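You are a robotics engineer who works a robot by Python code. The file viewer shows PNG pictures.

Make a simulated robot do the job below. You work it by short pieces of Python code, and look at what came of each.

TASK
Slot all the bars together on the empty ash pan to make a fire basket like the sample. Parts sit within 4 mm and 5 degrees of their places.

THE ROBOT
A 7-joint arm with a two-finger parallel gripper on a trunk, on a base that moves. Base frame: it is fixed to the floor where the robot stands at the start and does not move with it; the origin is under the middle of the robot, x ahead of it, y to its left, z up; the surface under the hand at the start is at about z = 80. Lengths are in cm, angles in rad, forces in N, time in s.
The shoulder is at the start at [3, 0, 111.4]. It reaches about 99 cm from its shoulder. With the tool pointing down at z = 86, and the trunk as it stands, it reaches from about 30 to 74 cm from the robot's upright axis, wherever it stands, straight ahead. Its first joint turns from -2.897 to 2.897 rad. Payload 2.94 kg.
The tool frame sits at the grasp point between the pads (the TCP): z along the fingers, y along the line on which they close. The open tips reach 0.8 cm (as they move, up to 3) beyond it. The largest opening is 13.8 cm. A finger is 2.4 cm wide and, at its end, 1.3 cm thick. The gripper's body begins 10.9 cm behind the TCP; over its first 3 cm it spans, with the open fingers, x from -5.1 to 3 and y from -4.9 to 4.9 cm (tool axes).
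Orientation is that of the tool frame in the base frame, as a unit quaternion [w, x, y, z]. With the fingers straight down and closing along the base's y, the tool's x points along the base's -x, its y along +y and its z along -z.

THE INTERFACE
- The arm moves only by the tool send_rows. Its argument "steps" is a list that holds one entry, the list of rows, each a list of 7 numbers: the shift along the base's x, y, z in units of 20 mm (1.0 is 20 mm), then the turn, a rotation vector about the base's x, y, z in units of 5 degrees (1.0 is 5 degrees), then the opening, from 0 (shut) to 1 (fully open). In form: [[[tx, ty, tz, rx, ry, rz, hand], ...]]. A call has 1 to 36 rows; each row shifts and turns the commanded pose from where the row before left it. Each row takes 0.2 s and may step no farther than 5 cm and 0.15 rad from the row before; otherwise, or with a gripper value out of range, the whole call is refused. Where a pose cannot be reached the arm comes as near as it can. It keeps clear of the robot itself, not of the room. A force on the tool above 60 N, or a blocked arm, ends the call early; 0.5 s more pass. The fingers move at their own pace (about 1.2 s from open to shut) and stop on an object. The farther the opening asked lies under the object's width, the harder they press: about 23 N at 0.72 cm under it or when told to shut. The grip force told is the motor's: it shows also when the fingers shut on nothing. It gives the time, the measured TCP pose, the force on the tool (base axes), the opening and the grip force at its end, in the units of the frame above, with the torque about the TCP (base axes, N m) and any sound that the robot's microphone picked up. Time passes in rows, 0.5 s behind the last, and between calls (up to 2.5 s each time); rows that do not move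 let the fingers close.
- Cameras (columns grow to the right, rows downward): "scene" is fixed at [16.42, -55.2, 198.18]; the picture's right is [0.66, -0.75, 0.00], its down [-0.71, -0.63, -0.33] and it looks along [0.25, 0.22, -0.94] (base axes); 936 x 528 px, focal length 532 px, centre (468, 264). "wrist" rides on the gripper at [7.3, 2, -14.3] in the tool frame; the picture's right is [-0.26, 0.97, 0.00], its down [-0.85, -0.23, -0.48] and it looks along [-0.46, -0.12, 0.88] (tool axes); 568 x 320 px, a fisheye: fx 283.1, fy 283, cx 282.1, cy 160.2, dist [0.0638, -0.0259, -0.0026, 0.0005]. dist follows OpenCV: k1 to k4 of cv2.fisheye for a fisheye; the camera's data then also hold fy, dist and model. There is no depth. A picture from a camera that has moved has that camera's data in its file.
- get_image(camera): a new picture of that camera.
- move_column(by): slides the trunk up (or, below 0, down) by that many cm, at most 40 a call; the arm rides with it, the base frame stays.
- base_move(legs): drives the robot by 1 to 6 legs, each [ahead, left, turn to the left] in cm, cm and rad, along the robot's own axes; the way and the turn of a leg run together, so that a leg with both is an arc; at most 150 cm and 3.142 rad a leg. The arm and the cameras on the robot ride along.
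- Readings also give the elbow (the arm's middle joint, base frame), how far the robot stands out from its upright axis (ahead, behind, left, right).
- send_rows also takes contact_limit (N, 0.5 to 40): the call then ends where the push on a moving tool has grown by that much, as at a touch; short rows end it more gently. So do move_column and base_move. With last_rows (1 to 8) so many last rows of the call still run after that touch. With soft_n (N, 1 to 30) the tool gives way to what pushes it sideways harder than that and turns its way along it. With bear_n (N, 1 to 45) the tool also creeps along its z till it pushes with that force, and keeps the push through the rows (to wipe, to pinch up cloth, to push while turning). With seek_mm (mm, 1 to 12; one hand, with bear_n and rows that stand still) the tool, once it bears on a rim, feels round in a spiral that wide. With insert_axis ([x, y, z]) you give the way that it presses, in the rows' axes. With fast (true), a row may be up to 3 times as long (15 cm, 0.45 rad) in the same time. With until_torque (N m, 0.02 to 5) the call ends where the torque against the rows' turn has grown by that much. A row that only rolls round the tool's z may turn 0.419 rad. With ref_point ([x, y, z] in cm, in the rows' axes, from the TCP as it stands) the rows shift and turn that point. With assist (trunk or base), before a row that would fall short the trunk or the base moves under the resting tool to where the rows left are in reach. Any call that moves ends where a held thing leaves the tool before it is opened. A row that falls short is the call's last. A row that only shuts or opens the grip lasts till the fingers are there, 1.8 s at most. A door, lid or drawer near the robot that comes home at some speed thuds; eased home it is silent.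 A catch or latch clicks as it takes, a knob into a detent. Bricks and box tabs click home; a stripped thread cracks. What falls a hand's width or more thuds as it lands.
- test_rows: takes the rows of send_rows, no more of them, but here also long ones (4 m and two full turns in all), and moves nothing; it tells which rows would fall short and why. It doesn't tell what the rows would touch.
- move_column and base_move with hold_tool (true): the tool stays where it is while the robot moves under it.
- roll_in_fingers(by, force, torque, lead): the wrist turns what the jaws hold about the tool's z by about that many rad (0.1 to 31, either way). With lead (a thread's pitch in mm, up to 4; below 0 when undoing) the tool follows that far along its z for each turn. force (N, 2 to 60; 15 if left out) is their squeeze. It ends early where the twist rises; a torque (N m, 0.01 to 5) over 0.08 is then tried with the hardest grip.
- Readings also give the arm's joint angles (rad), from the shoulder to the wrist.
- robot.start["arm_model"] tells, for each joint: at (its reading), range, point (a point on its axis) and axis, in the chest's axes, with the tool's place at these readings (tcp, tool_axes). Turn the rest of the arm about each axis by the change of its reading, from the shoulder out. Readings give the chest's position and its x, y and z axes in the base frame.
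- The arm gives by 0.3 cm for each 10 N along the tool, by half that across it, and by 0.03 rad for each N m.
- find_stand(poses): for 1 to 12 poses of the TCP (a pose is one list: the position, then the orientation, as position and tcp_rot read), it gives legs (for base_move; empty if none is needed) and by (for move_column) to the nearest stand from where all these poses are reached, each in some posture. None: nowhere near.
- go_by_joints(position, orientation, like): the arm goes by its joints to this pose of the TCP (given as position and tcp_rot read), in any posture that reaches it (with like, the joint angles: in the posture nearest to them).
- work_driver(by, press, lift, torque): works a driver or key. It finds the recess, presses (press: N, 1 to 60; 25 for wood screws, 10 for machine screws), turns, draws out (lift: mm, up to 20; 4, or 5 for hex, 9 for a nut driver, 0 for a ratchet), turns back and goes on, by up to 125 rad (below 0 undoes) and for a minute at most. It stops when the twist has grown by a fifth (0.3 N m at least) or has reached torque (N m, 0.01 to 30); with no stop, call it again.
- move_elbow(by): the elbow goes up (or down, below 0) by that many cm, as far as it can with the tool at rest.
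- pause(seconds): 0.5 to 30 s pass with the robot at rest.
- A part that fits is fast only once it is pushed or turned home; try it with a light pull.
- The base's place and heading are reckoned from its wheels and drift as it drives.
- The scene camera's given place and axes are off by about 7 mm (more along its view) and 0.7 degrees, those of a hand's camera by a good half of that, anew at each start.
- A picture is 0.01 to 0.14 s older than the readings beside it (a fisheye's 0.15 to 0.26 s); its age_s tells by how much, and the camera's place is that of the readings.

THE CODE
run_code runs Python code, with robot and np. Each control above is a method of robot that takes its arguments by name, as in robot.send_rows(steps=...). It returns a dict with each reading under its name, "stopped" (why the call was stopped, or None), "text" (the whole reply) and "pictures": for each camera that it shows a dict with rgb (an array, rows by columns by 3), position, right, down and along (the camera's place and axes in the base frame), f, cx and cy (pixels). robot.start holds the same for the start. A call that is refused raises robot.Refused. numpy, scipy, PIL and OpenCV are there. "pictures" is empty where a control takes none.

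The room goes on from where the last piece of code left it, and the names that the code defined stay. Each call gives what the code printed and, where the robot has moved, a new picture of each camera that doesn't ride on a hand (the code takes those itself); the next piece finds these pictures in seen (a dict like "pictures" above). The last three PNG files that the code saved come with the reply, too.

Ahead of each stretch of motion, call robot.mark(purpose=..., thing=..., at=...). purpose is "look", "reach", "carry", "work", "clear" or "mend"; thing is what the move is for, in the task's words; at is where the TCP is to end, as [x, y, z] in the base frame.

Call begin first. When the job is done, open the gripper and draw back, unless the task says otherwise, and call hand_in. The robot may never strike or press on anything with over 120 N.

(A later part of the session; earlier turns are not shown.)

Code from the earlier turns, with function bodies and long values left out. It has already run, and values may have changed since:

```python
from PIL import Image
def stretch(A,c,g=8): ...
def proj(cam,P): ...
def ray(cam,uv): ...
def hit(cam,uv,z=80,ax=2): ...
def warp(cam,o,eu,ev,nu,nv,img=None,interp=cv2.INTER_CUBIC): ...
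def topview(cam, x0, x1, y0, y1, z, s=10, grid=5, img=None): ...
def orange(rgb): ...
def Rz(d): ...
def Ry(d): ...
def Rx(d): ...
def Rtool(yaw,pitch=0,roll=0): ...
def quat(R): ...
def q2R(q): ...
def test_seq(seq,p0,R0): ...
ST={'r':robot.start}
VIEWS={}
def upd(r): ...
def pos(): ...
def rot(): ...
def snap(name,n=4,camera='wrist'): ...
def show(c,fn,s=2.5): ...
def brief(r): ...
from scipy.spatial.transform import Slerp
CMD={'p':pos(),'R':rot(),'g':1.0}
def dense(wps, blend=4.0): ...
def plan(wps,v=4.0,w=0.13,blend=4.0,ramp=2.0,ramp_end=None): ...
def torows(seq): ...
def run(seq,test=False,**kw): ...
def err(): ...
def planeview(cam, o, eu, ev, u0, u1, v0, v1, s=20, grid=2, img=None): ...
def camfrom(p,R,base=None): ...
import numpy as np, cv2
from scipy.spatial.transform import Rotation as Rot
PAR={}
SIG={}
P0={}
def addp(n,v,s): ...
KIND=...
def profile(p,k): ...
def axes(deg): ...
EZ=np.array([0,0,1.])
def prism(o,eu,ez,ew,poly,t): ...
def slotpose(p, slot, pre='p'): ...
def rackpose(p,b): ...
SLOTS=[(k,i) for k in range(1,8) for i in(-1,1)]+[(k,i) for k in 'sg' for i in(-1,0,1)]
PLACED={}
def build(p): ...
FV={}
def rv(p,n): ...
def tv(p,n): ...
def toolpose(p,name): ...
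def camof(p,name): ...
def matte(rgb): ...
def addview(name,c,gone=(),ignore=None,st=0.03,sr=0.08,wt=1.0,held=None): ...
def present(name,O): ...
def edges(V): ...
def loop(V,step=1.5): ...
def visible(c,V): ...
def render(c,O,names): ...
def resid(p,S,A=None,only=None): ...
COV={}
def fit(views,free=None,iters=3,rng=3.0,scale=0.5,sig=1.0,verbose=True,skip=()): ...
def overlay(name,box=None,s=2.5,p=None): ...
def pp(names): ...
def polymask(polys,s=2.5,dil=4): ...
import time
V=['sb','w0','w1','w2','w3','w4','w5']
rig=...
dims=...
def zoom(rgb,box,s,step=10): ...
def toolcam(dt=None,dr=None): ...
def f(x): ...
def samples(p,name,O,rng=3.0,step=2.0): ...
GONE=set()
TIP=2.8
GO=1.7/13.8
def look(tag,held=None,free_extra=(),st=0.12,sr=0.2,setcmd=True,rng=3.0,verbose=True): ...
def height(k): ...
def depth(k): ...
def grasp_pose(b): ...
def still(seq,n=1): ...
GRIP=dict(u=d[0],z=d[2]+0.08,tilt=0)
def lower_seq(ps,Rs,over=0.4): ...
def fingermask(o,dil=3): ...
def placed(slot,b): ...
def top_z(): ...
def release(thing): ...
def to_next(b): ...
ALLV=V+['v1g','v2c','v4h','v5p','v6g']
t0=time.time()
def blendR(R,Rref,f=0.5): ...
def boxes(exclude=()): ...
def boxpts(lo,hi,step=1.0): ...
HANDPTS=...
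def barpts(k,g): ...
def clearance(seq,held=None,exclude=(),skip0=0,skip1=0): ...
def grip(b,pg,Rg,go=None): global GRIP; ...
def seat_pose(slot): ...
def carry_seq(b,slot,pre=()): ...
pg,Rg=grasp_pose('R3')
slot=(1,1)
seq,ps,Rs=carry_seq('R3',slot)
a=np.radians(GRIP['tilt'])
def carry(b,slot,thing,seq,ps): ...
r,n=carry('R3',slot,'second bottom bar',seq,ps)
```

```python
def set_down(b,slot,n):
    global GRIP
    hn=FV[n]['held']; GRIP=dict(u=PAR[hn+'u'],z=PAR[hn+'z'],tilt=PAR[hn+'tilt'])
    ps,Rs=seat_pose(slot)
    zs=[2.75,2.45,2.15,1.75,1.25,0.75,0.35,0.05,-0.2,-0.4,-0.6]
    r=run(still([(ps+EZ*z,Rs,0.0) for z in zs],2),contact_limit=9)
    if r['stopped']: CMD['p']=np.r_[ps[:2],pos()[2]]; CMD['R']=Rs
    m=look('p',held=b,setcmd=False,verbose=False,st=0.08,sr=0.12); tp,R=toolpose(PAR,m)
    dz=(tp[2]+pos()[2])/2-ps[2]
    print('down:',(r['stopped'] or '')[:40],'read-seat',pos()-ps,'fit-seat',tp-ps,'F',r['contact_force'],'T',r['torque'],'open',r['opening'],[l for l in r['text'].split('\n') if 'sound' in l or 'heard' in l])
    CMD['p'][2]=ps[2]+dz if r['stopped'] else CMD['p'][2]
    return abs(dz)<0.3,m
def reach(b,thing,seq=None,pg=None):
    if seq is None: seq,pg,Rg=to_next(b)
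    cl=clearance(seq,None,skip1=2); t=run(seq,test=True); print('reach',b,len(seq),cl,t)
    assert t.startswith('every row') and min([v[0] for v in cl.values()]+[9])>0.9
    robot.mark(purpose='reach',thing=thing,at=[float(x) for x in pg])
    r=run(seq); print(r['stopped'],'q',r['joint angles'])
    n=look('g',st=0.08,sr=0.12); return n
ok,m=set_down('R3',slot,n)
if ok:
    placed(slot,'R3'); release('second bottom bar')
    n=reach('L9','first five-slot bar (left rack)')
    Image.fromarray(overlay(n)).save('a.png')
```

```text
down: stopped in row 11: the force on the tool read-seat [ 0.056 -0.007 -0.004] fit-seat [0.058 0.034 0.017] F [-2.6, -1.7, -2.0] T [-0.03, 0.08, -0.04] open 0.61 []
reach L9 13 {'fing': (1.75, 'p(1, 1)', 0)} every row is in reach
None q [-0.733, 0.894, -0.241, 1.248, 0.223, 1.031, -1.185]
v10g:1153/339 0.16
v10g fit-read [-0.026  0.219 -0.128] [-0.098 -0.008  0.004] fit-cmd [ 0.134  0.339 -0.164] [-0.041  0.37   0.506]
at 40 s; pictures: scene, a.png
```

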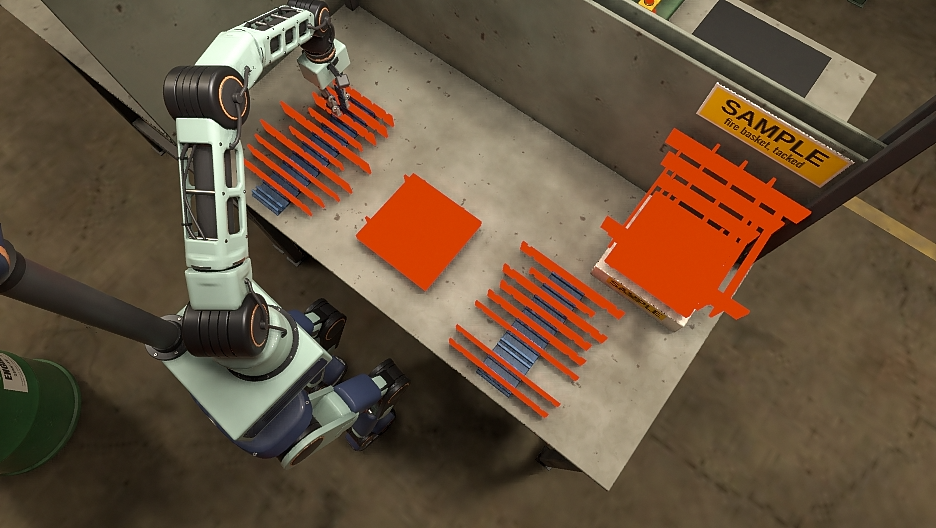

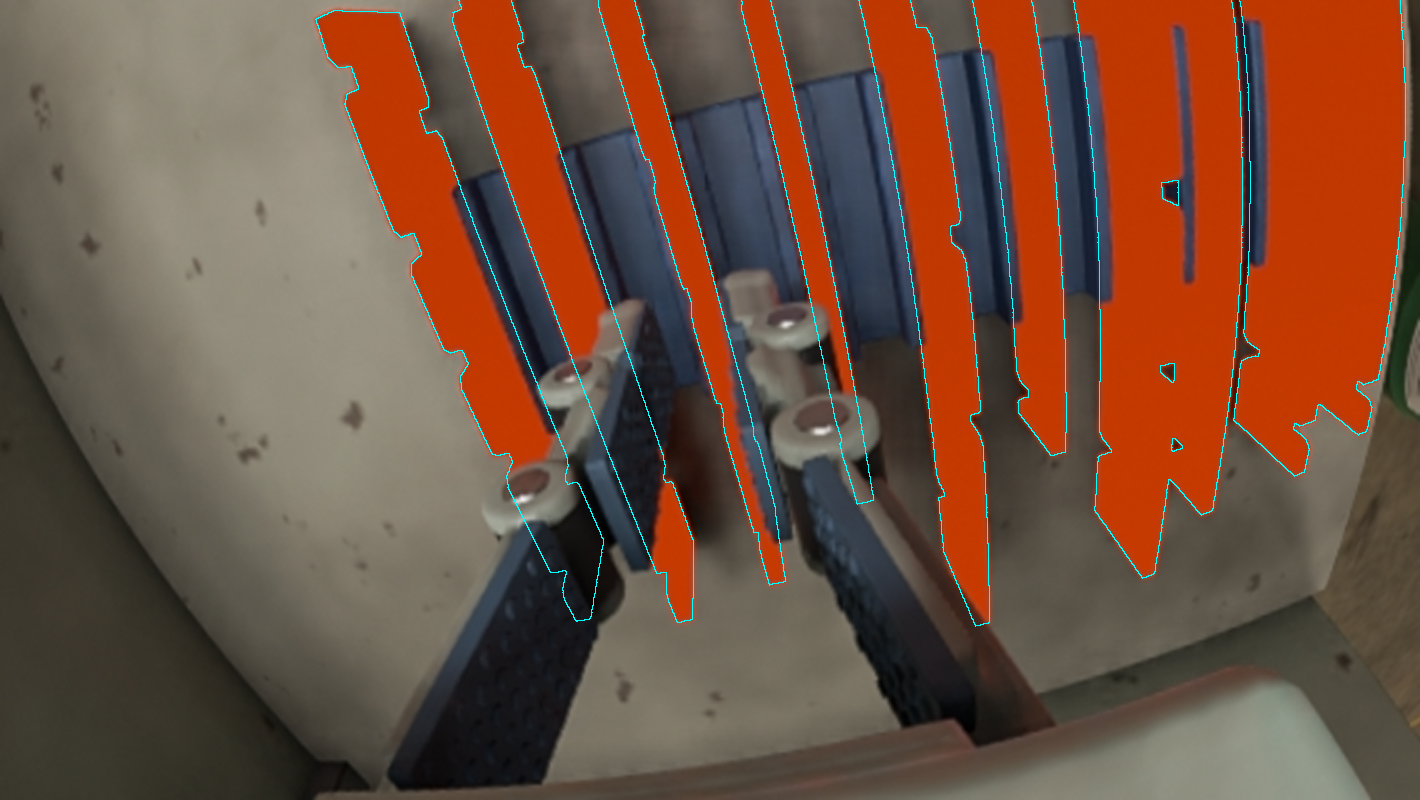

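```python
def pick_carry(b,slot,thing,pg=None,Rg=None,pre=None,go=None):
    if pg is None: pg,Rg=grasp_pose(b)
    r,n=grip(b,pg,Rg,go)
    assert 0.45<r['opening']<0.75 and not r['stopped'] and abs(GRIP['u']-((Rg.T@(rackpose(PAR,b)[0]-pg))[0]))<0.4
    seq,ps,Rs=carry_seq(b,slot,pre(CMD['p'],CMD['R']) if pre else ())
    cl=clearance(seq,b,skip0=2,skip1=4); t=run(seq,test=True); print('carry',b,len(seq),cl,t)
    assert t.startswith('every row') and min([v[0] for v in cl.values()]+[9])>0.9
    r,n=carry(b,slot,thing,seq,ps); return n
slot=(2,1); n=pick_carry('L9',slot,'first five-slot bar')
Image.fromarray(overlay(n)).save('a.png')
```

```text
grip None open 0.6 F [0.44, -0.09, -0.1] 22.9
GRIP {'u': -0.10328029360171045, 'z': 5.010558078468952, 'tilt': -0.12687615348489795} w 0.03 tcp-target [ 0.019 -0.091 -0.013]
carry L9 20 {'fing': (3.83, 'L10', 2), 'bar': (3.22, 'p(1, -1)', 15)} every row is in reach
carry None open 0.6 F [0.05, -0.27, -4.28] T [-0.01, 0.0, -0.02] q [-0.77, 0.379, -0.731, 2.056, 0.344, 0.834, -0.23]
v12h:1475/161 0.24
v12h fit-read [-0.057  0.053 -0.003] [-0.117 -0.013  0.006] fit-cmd [ 0.098 -0.037  0.185] [ 0.074  0.234 -0.156]
h12u=-0.11(0.08) h12w=0.02(0.02) h12z=5.04(0.08) h12tilt=-0.04(0.46)
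at 46 s; pictures: scene, a.png
```

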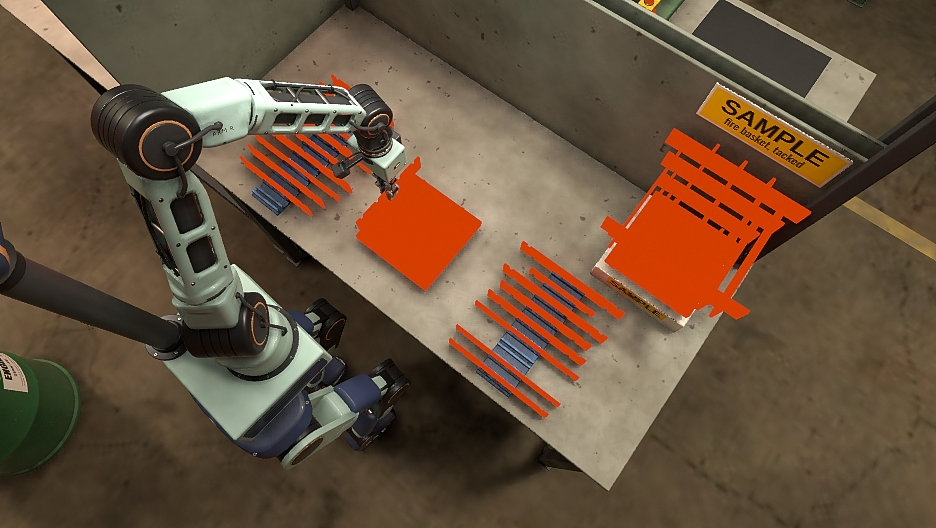

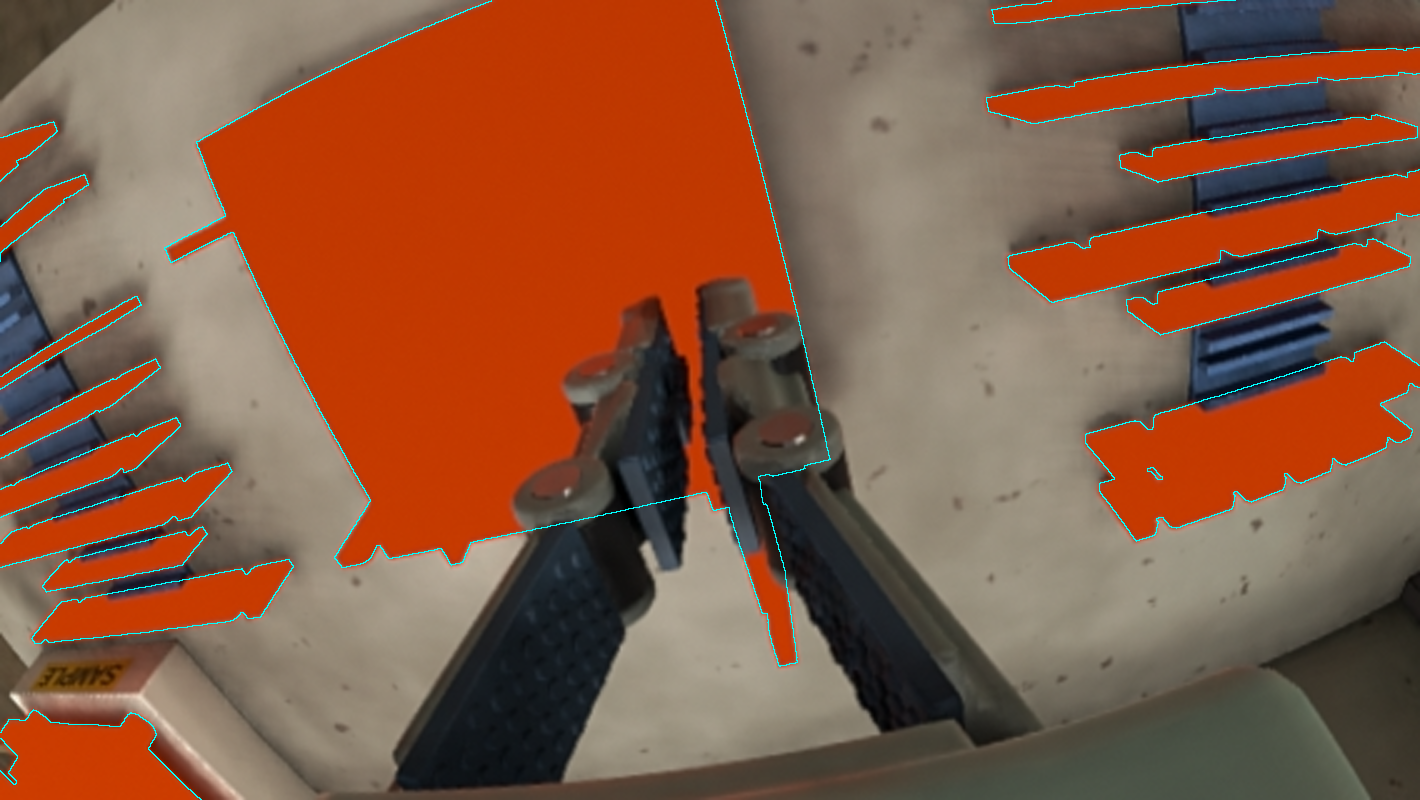

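```python
print([k for k in FV])
ALLV=V+['v1g','v2c','v4h','v6g','v7c','v8h','v9p','v10g','v11c','v12h']
t0=time.time(); fit(ALLV,None,iters=2,rng=1.75,scale=0.4); pp(rig); pp(dims); print(time.time()-t0)
for n_ in ALLV[7:]: pp([n_+'_'+a+b for a in 'tr' for b in 'xyz'])
pp([k for k in PAR if k.startswith(('h8','h12','p_'))])
def pancheck(views):
    keep=dict(PAR); k0={k:(P0[k],SIG[k]) for k in('px','py','pyaw')}
    for k in k0: P0[k]=PAR[k]; SIG[k]=0.3
    fr=['px','py','pyaw']+[v+'_'+a+b for v in views for a in 'tr' for b in 'xyz' if v+'_'+a+b in PAR]
    fit(views,fr,iters=2,rng=2.0,scale=0.4); print('pan shift',[round(PAR[k]-keep[k],3) for k in k0],[round(COV[k],3) for k in k0])
    PAR.update(keep)
    for k in k0: P0[k],SIG[k]=k0[k]
pancheck(['v12h'])
```

```text
['s', 'sb', 'w0', 'w1', 'w2', 'w3', 'w4', 'w5', 'v1g', 'v2c', 'v3c', 'v4h', 'v5p', 'v6g', 'v7c', 'v8h', 'v9p', 'v10g', 'v11c', 'v12h']
sb:2751/80 0.14 w0:1158/144 0.17 w1:1072/101 0.15 w2:649/80 0.25 w3:694/29 0.15 w4:569/22 0.17 w5:1029/177 0.17 v1g:905/182 0.13 v2c:777/151 0.13 v4h:433/5 0.12 v6g:1068/142 0.15 v7c:856/221 0.12 v8h:570/18 0.11 v9p:454/4 0.13 v10g:1150/338 0.12 v11c:1111/293 0.12 v12h:1483/166 0.15
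px=45.94(0.03) py=-13.85(0.04) pyaw=4.02(0.06) pz=80.17(0.07) sx=77.74(0.07) sy=-60.70(0.06) syaw=4.01(0.07) sz=86.20(0.08) Lx=27.53(0.04) Ly=19.90(0.05) Lyaw=4.03(0.05) Lz=80.67(0.07) Rx=32.44(0.04) Ry=-49.87(0.05) Ryaw=4.03(0.05) Rz=80.65(0.07) rp=3.50(0.00) wc_tx=-0.68(0.04) wc_rx=-0.10(0.04) sc_tx=0.27(0.18) sc_rx=0.17(0.05) wc_ty=0.12(0.02) wc_ry=0.07(0.04) sc_ty=-0.17(0.13) sc_ry=-0.47(0.08) wc_tz=0.43(0.06) wc_rz=0.17(0.05) sc_tz=-0.01(0.22) sc_rz=0.59(0.05)
t=0.58(0.01) H=4.41(0.01) Hs=3.02(0.02) Hg=3.02(0.01) w=0.75(0.01) d=1.10(0.01) ds=1.06(0.10) dg=1.12(0.05) cw=0.25(0.01) cd=0.27(0.02) pitch=2.20(0.01) g=3.60(0.01) gg=6.00(0.02) Ls=17.56(0.03) Lg=27.70(0.04) ph=10.46(0.01) phy=10.45(0.01) pz0=1.93(0.04) pz1=4.02(0.04) rz=7.06(0.04) rL=18.96(0.05) ff=8.45(0.02) fr=1.33(0.03) s1z=4.88(0.05) sgz=0.85(0.03) s0=5.79(0.01) s1=6.70(0.02) s2=7.59(0.01) s3=8.48(0.01) s4=9.38(0.01) s5=10.28(0.01) s6=11.18(0.01) s7=12.08(0.02) L1=18.72(0.04) L2=20.51(0.03) L3=22.33(0.03) L4=24.12(0.03) L5=25.91(0.03) L6=27.69(0.03) L7=29.52(0.04) wb=0.18(0.04) sb=0.13(0.03) wf=-0.00(0.00) sf=-0.00(0.00)
8.621238470077515
v1g_tx=0.06(0.04) v1g_ty=-0.13(0.04) v1g_tz=0.21(0.04) v1g_rx=-0.18(0.08) v1g_ry=-0.03(0.07) v1g_rz=0.03(0.06)
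v2c_tx=-0.00(0.04) v2c_ty=-0.03(0.04) v2c_tz=-0.01(0.03) v2c_rx=0.07(0.06) v2c_ry=-0.02(0.06) v2c_rz=-0.04(0.05)
v4h_tx=0.01(0.03) v4h_ty=0.00(0.03) v4h_tz=0.02(0.04) v4h_rx=0.03(0.08) v4h_ry=-0.03(0.10) v4h_rz=0.05(0.05)
v6g_tx=-0.17(0.04) v6g_ty=-0.09(0.04) v6g_tz=0.05(0.03) v6g_rx=0.18(0.06) v6g_ry=0.13(0.06) v6g_rz=-0.05(0.05)
v7c_tx=0.02(0.04) v7c_ty=0.00(0.04) v7c_tz=-0.02(0.03) v7c_rx=0.03(0.06) v7c_ry=0.02(0.06) v7c_rz=-0.06(0.05)
v8h_tx=-0.01(0.03) v8h_ty=-0.02(0.03) v8h_tz=-0.07(0.03) v8h_rx=-0.01(0.07) v8h_ry=-0.00(0.08) v8h_rz=-0.02(0.05)
v9p_tx=0.06(0.03) v9p_ty=0.10(0.03) v9p_tz=0.04(0.03) v9p_rx=0.00(0.07) v9p_ry=-0.13(0.08) v9p_rz=-0.04(0.05)
v10g_tx=-0.02(0.04) v10g_ty=0.09(0.04) v10g_tz=-0.06(0.03) v10g_rx=-0.08(0.07) v10g_ry=0.03(0.06) v10g_rz=-0.03(0.05)
v11c_tx=0.03(0.04) v11c_ty=0.01(0.04) v11c_tz=0.01(0.03) v11c_rx=0.01(0.07) v11c_ry=0.02(0.06) v11c_rz=0.06(0.05)
v12h_tx=-0.02(0.04) v12h_ty=0.01(0.04) v12h_tz=-0.01(0.03) v12h_rx=-0.06(0.05) v12h_ry=-0.02(0.07) v12h_rz=0.02(0.04)
p_1_-1u=0.04(0.03) p_1_-1w=0.01(0.02) p_1_-1z=-0.00(0.05) p_1_-1tilt=-0.03(0.13) h8u=0.05(0.08) h8w=0.01(0.02) h8z=5.03(0.09) h8tilt=0.17(0.47) p_1_1u=0.03(0.05) p_1_1w=0.04(0.04) p_1_1z=-0.01(0.07) p_1_1tilt=0.01(0.27) h12u=-0.11(0.09) h12w=0.01(0.02) h12z=5.03(0.09) h12tilt=-0.08(0.46)
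v12h:1480/163 0.15
pan shift [np.float64(0.005), np.float64(0.004), np.float64(-0.016)] [np.float64(0.013), np.float64(0.02), np.float64(0.082)]
at 46 s; pictures: none, as the robot has not moved
```

```python
CMD['p'],CMD['R']=toolpose(PAR,n)
ok,m=set_down('L9',slot,n)
if ok:
    placed(slot,'L9'); release('first five-slot bar')
    n=reach('L11','second five-slot bar (left rack)')
    slot=(2,-1); n=pick_carry('L11',slot,'second five-slot bar')
    Image.fromarray(overlay(n)).save('a.png')
```

```text
down: stopped in row 11: the force on the tool read-seat [-0.149  0.047 -0.025] fit-seat [-0.107 -0.085 -0.059] F [0.2, 1.2, -2.1] T [0.03, 0.06, 0.03] open 0.6 []
reach L11 17 {'fing': (1.73, 'p(2, 1)', 0)} every row is in reach
None q [-0.632, 1.073, -0.211, 0.885, 0.201, 1.203, -1.182]
v14g:684/176 0.14
v14g fit-read [-0.005 -0.031 -0.04 ] [-0.02  -0.001  0.025] fit-cmd [-0.249 -0.061 -0.012] [-0.01   0.078 -0.04 ]
grip None open 0.58 F [-0.02, -0.11, -0.25] 22.6
GRIP {'u': -0.003295149356113432, 'z': 4.952814791353196, 'tilt': 0.03810087812813506} w 0.04 tcp-target [ 0.053 -0.003 -0.057]
carry L11 21 {'fing': (3.66, 'L10', 2), 'bar': (2.36, 'p(2, 1)', 12)} every row is in reach
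carry None open 0.58 F [0.14, 0.15, -4.12] T [-0.03, 0.02, -0.02] q [-0.386, 0.421, -0.721, 2.011, 0.368, 0.838, -0.611]
v16h:1437/146 0.20
v16h fit-read [-0.008 -0.01   0.13 ] [-0.009  0.109  0.022] fit-cmd [ 0.098 -0.011  0.019] [-0.232  0.     0.051]
h16u=0.00(0.08) h16w=0.01(0.02) h16z=4.98(0.08) h16tilt=0.08(0.46)
at 60 s; pictures: scene, a.png
```

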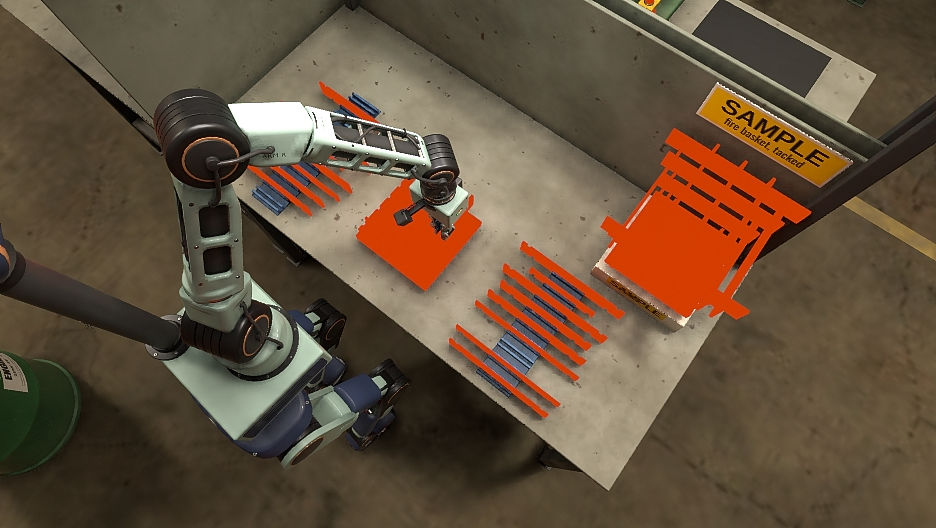

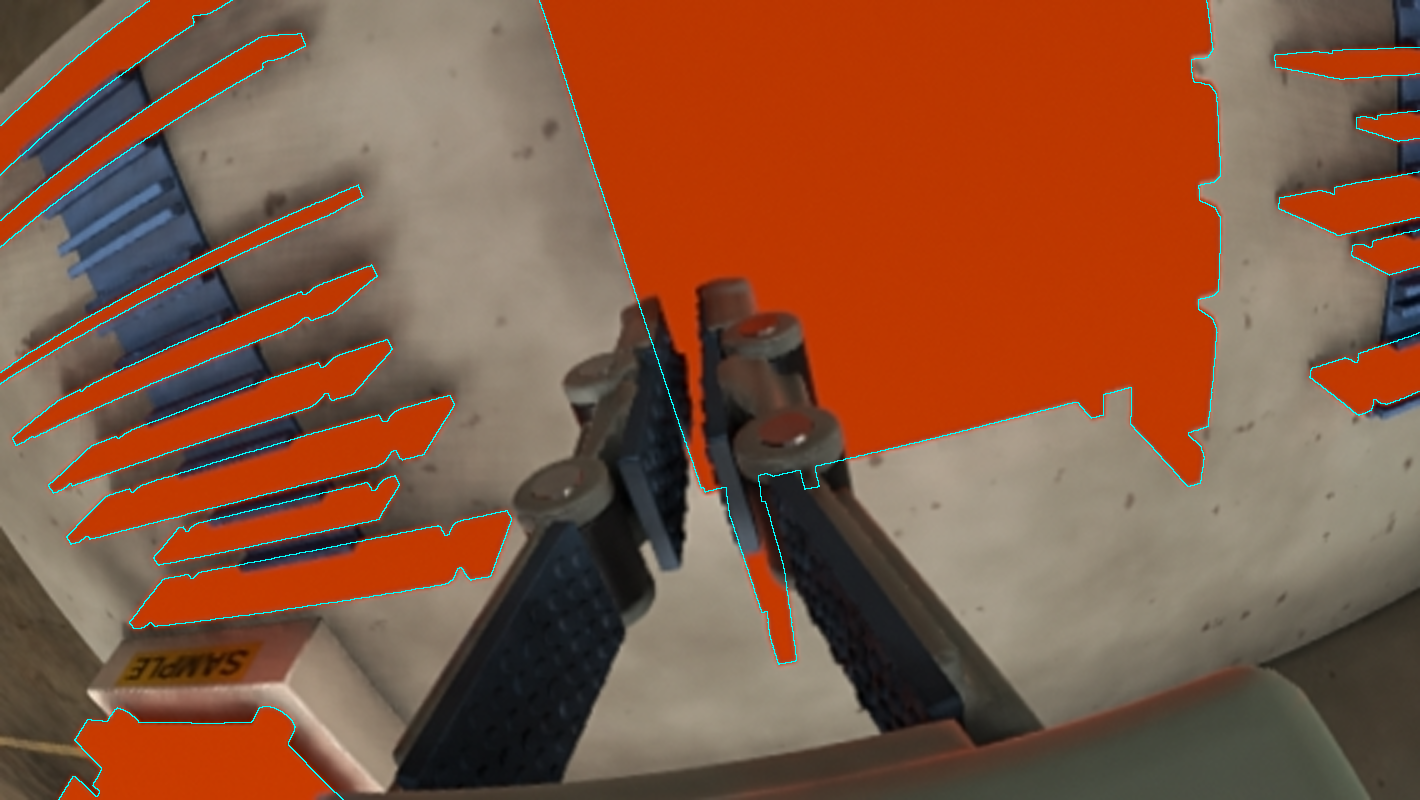

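```python
def scenecam(c):
    FV['tmp']=dict(c); out=camof(PAR,'tmp'); del FV['tmp']; return out
def drawhand(c,tp,R,bx,s=8,half=70):
    sc=scenecam(c); u=proj(sc,tp-R[:,2]*14); x0,y0=int(u[0]-half),int(u[1]-half)
    im=cv2.resize(c['rgb'][y0:y0+2*half,x0:x0+2*half],None,fx=s,fy=s,interpolation=cv2.INTER_CUBIC)
    for lo,hi,col in bx:
        P=np.array([[a,b,d] for a in(lo[0],hi[0]) for b in(lo[1],hi[1]) for d in(lo[2],hi[2])]); uv=((proj(sc,tp+P@R.T)-[x0,y0]+.5)*s).astype(int)
        for i in range(8):
            for j in(1,2,4):
                if not i&j: cv2.line(im,tuple(map(int,uv[i])),tuple(map(int,uv[i|j])),col,1)
    return im
bx=[([-5.1,-4.9,-18],[3,4.9,-10.9],(0,255,255)),([5.8,0.5,-17],[9.3,3.8,-13.5],(255,255,0))]
c=snap('s4',4,'scene')
Image.fromarray(drawhand(c,CMD['p'],CMD['R'],bx)).save('a.png')
Image.fromarray(drawhand(VIEWS['s3'],*toolpose(PAR,'w5'),bx)).save('b.png')
Image.fromarray(drawhand(VIEWS['s1'],*toolpose(PAR,'w2'),bx)).save('c.png')
```

```text
at 60 s; pictures: a.png, b.png, c.png
```

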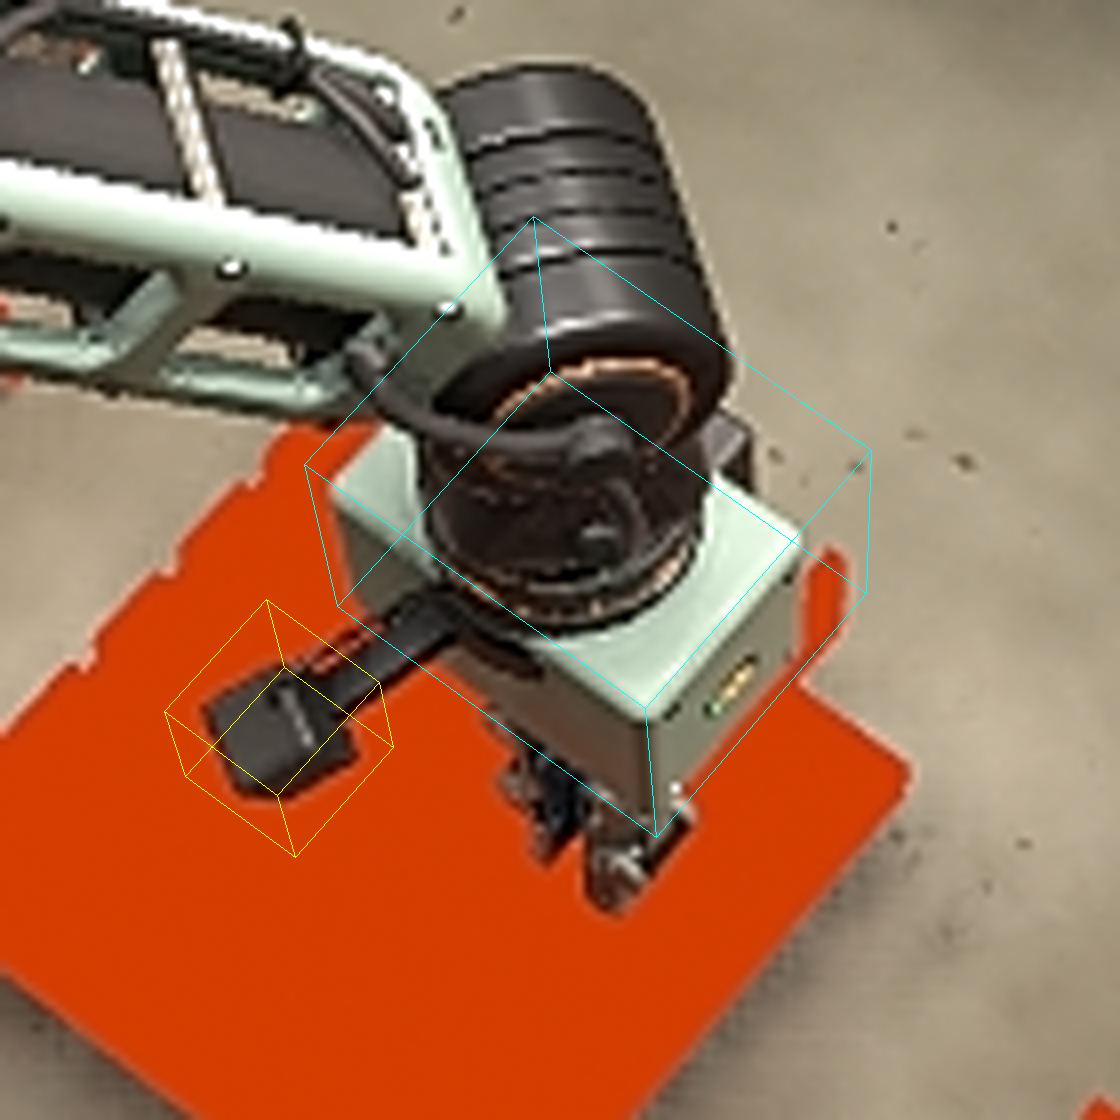

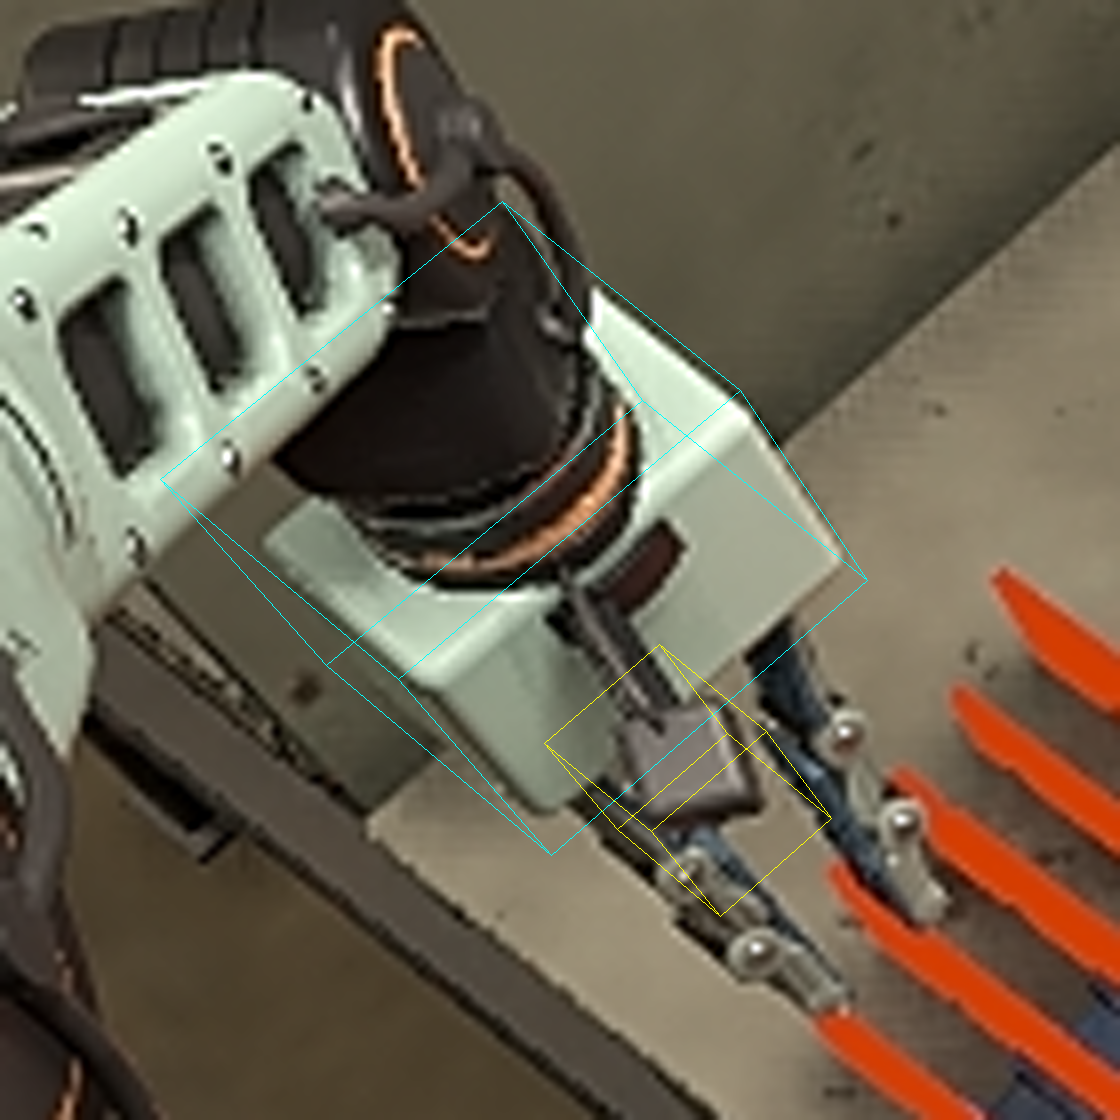

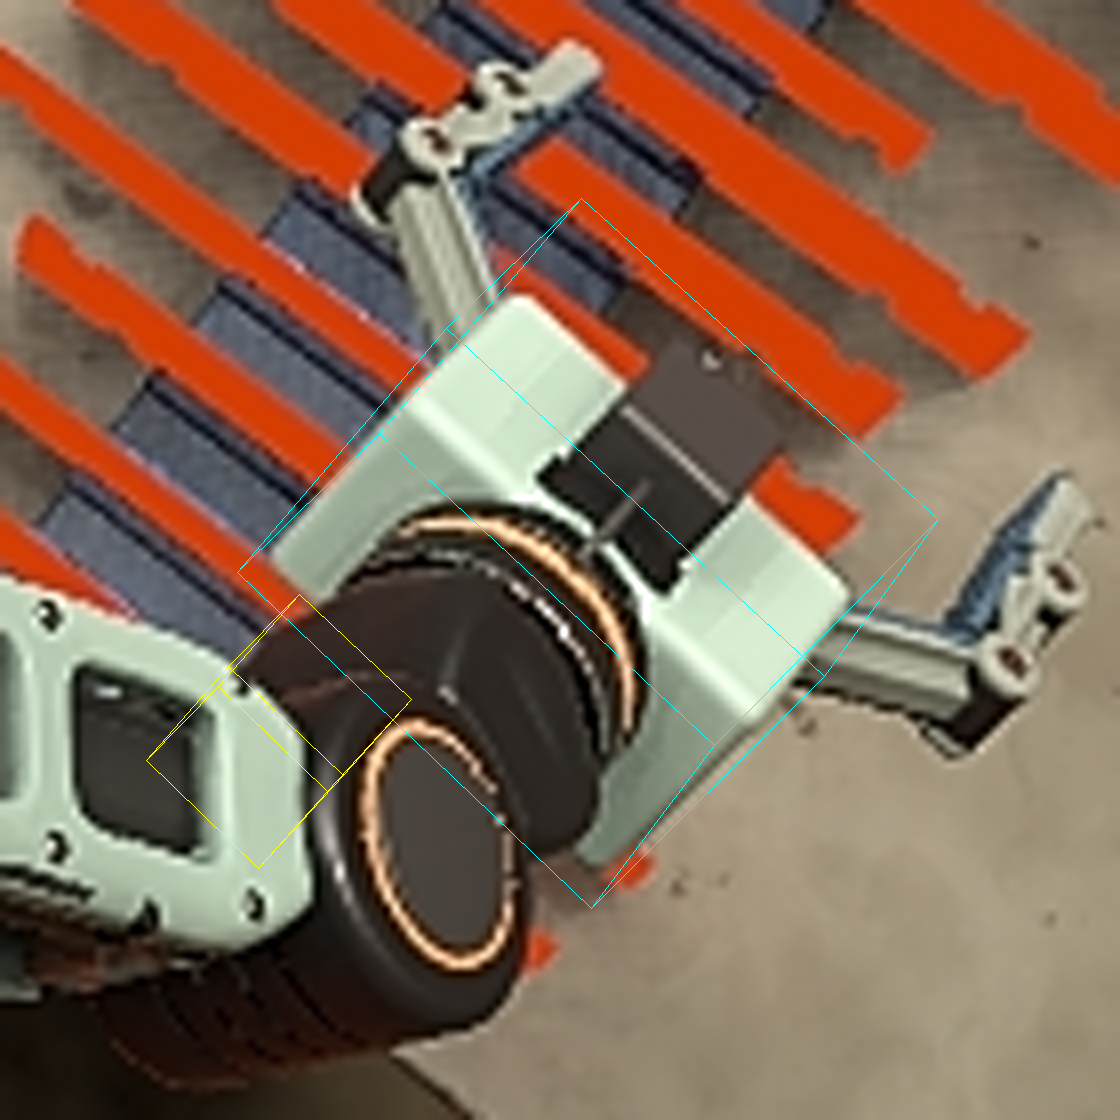

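```python
o,eu,ez,ew=rackpose(PAR,'R5'); a=planeview(camof(PAR,'v6g'),o-ew*0.3,-eu,EZ,-8,8,-1,5,80,1)
o,eu,ez,ew=rackpose(PAR,'L7'); b_=planeview(camof(PAR,'v1g'),rackpose(PAR,'L4')[0]-ew*0.3,-eu,EZ,-8,8,-1,5,80,1)
Image.fromarray(np.vstack([a,b_])).save('a.png')
ok,m=set_down('L11',slot,n)
if ok:
    placed(slot,'L11'); brief(release('second five-slot bar'))
HANDPTS['body']=np.vstack([boxpts([-3,-4.9,-18],[3,4.9,-10.9]),boxpts([-5.1,-2,-17],[-3,2,-10.9])])
HANDPTS['wrist']=np.vstack([boxpts([-3.6,-3.6,-24],[3.6,3.6,-18]),boxpts([-5,-5,-31],[5,5,-24])])
HANDPTS['cam']=boxpts([3,0,-18],[9.3,3.8,-13.3])
TILT={'R8':-15,'R9':-30}
def depth(k): return 1.4 if k in('g','s') else 2.2
def grasp_pose(b):
    o,eu,ez,ew=rackpose(PAR,b); k=KIND[b]; t=TILT.get(b,0); R=Rtool(90+PAR[b[0]+'yaw'],t)
    dp=depth(k)-(0.15 if t and k=='s' else 0)
    c=o+EZ*(height(k)-dp/2)
    return c+R[:,2]*(dp/2/np.cos(np.radians(t))-TIP),R
seq,pg,Rg=to_next('R8'); print(pg,clearance(seq+[(pg,Rg,GO)],None,exclude=('R8',)),run(seq+[(pg,Rg,GO)],test=True))
```

```text
down: stopped in row 11: the force on the tool read-seat [-0.03   0.132 -0.034] fit-seat [0.046 0.09  0.024] F [1.0, -0.8, -2.4] T [-0.02, 0.0, 0.0] open 0.58 []
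{'stopped': None, 'time_s': 64.2, 'position': [46.43, -21.22, 96.39], 'tcp_rot': [0.002, -0.035, 0.999, -0.001], 'contact_force': [-0.4, 0.2, 0.1], 'torque': [0.02, 0.0, -0.01], 'opening': 1.71, 'finger_force': 0.0}
[ 56.826 -47.589  85.125] {'fing': (0.15, 'R7', 17), 'body': (2.74, 's(7, -1)', 14), 'prox': (3.58, 'R7', 17), 'wrist': (2.97, 's(7, -1)', 17)} every row is in reach
at 64 s; pictures: scene, a.png
```

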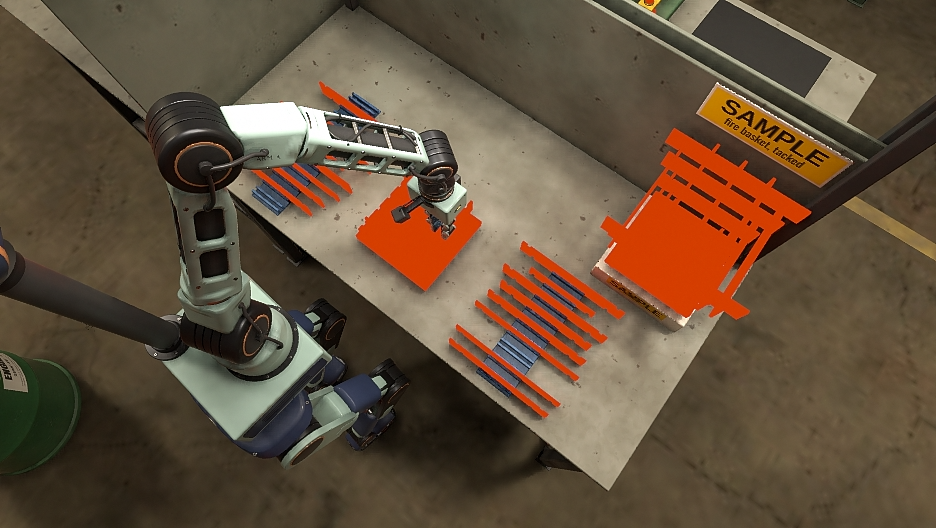

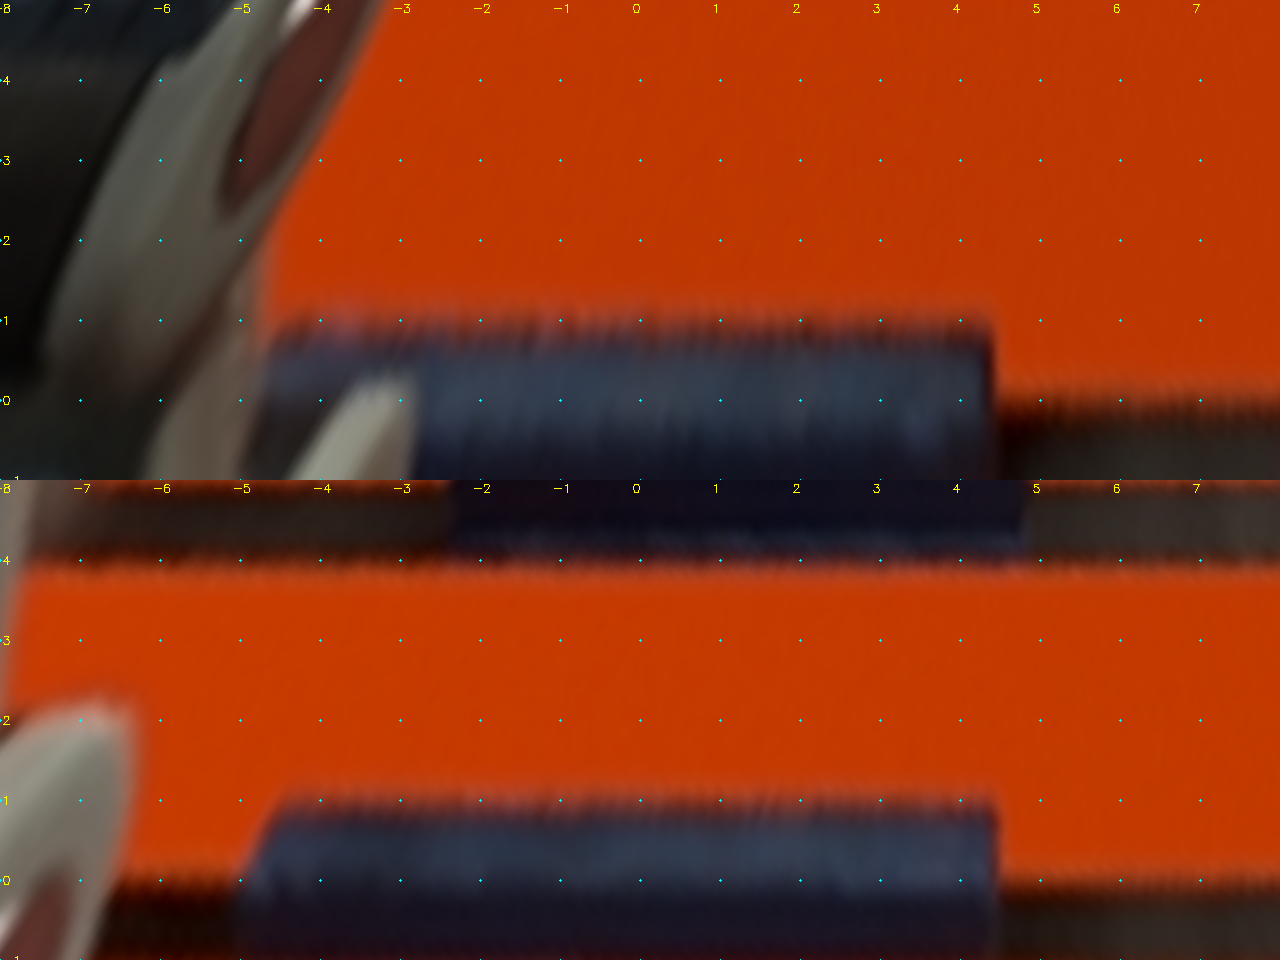

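```python
GS=1.38/13.8
def narrow(seq): return [(p,R,GS) for p,R,g in seq]
n=reach('R8','first grate bar (right rack)',narrow(seq),pg)
print('to target',pg-CMD['p'],ST['r']['opening'])
Image.fromarray(overlay(n)).save('a.png')
```

```text
reach R8 17 {'fing': (1.73, 'p(2, -1)', 0), 'body': (2.74, 's(7, -1)', 14), 'prox': (3.83, 's(7, -1)', 13)} every row is in reach
None q [0.278, 0.848, -0.367, 1.398, 0.082, 0.789, -2.196]
v18g:1279/158 0.17
v18g fit-read [-0.03  -0.079  0.104] [ 0.049  0.147 -0.004] fit-cmd [-0.149 -0.024  0.015] [ 0.436  0.118 -0.263]
to target [ 0.149  0.024 -3.947] 1.41
at 68 s; pictures: scene, a.png
```

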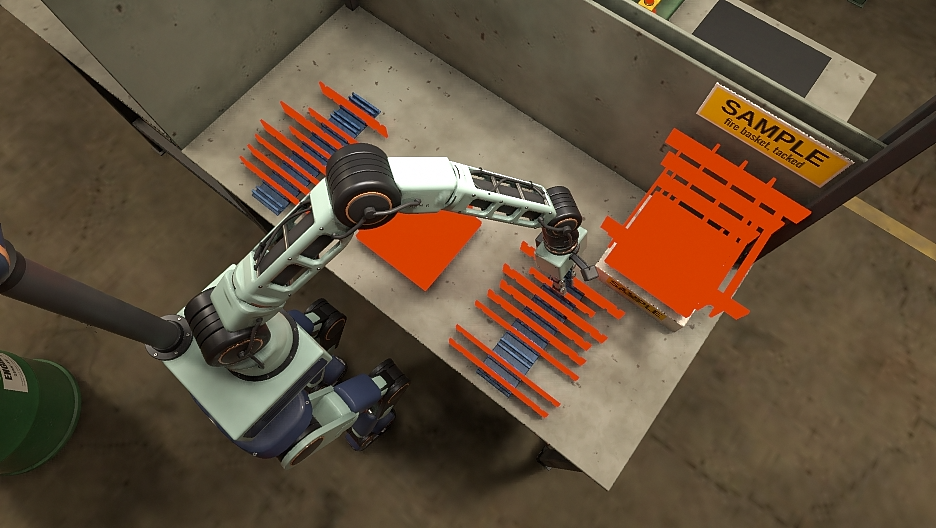

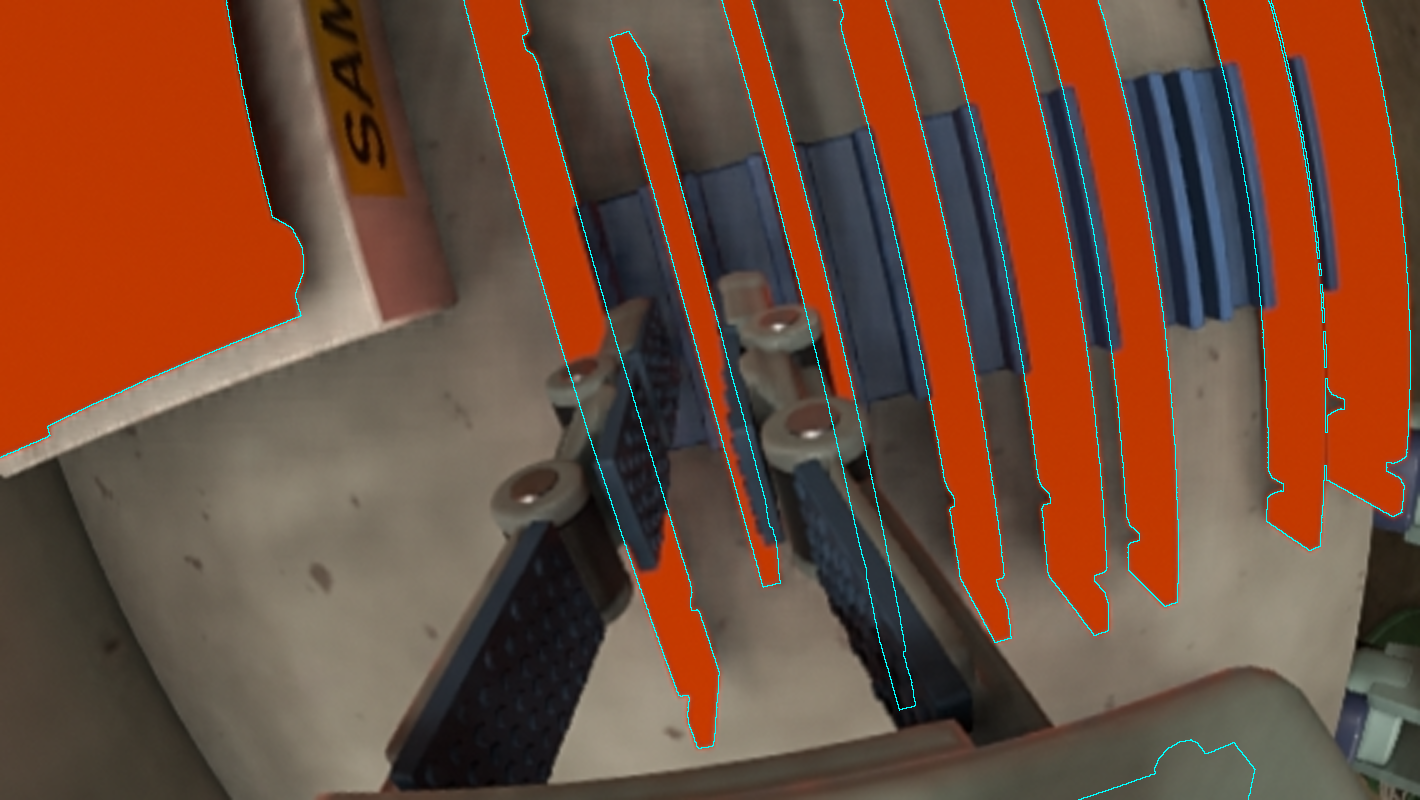

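```python
def grip(b,pg,Rg,go=None):
    global GRIP
    tight=go is not None; go=GO if go is None else go
    p0=CMD['p']; dz=p0[2]-pg[2]
    seq=[(pg+EZ*dz*f,Rg,go) for f in(0.8,0.45,0.15,0.0)]+[(pg,Rg,go),(pg,Rg,0.0)]
    r=run(seq,**({'contact_limit':12} if tight else {})); print('grip',r['stopped'],'open',r['opening'],'F',r.get('mean force',r['contact_force']),r['finger_force'])
    assert not r['stopped']
    n=look('c',setcmd=False,verbose=False,st=0.08,sr=0.12); tp,Rt=toolpose(PAR,n); o,eu,ez,ew=rackpose(PAR,b); d=Rt.T@(o-tp)
    tilt=float(np.degrees(np.arctan2(-(eu@Rt[:,2]),eu@Rt[:,0]) if eu@Rt[:,0]>0 else np.arctan2(eu@Rt[:,2],-(eu@Rt[:,0]))))
    GRIP=dict(u=float(d[0]),z=float(d[2]),tilt=tilt); print('GRIP',{k:round(v,2) for k,v in GRIP.items()},'w %.2f'%d[1],'tcp-target',tp-pg)
    CMD['p']=tp; CMD['R']=Rt; GONE.add(b); return r,n
slot=('s',1); n=pick_carry('R8',slot,'first grate bar',go=GS)
Image.fromarray(overlay(n)).save('a.png')
```

```text
grip None open 0.61 F [-0.29, 0.05, -0.1] 22.2
GRIP {'u': -0.43, 'z': 4.4, 'tilt': -15.28} w 0.07 tcp-target [ 0.069  0.195 -0.125]
carry R8 17 {'body': (2.56, 's(7, -1)', 3), 'prox': (2.71, 's(7, -1)', 3), 'fing': (2.8, 'R9', 2), 'bar': (3.12, 'R9', 2)} every row is in reach
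carry None open 0.61 F [0.04, 0.16, -2.97] T [0.02, -0.01, 0.02] q [-0.487, 0.386, -0.412, 1.941, -0.154, 0.853, -1.429]
v20h:448/24 0.23
v20h fit-read [-0.077 -0.058  0.031] [-0.105  0.061 -0.027] fit-cmd [-0.075 -0.145  0.187] [-0.039 -0.394 -0.197]
h20u=-0.40(0.08) h20w=-0.00(0.02) h20z=4.44(0.07) h20tilt=-15.59(0.45)
at 74 s; pictures: scene, a.png
```

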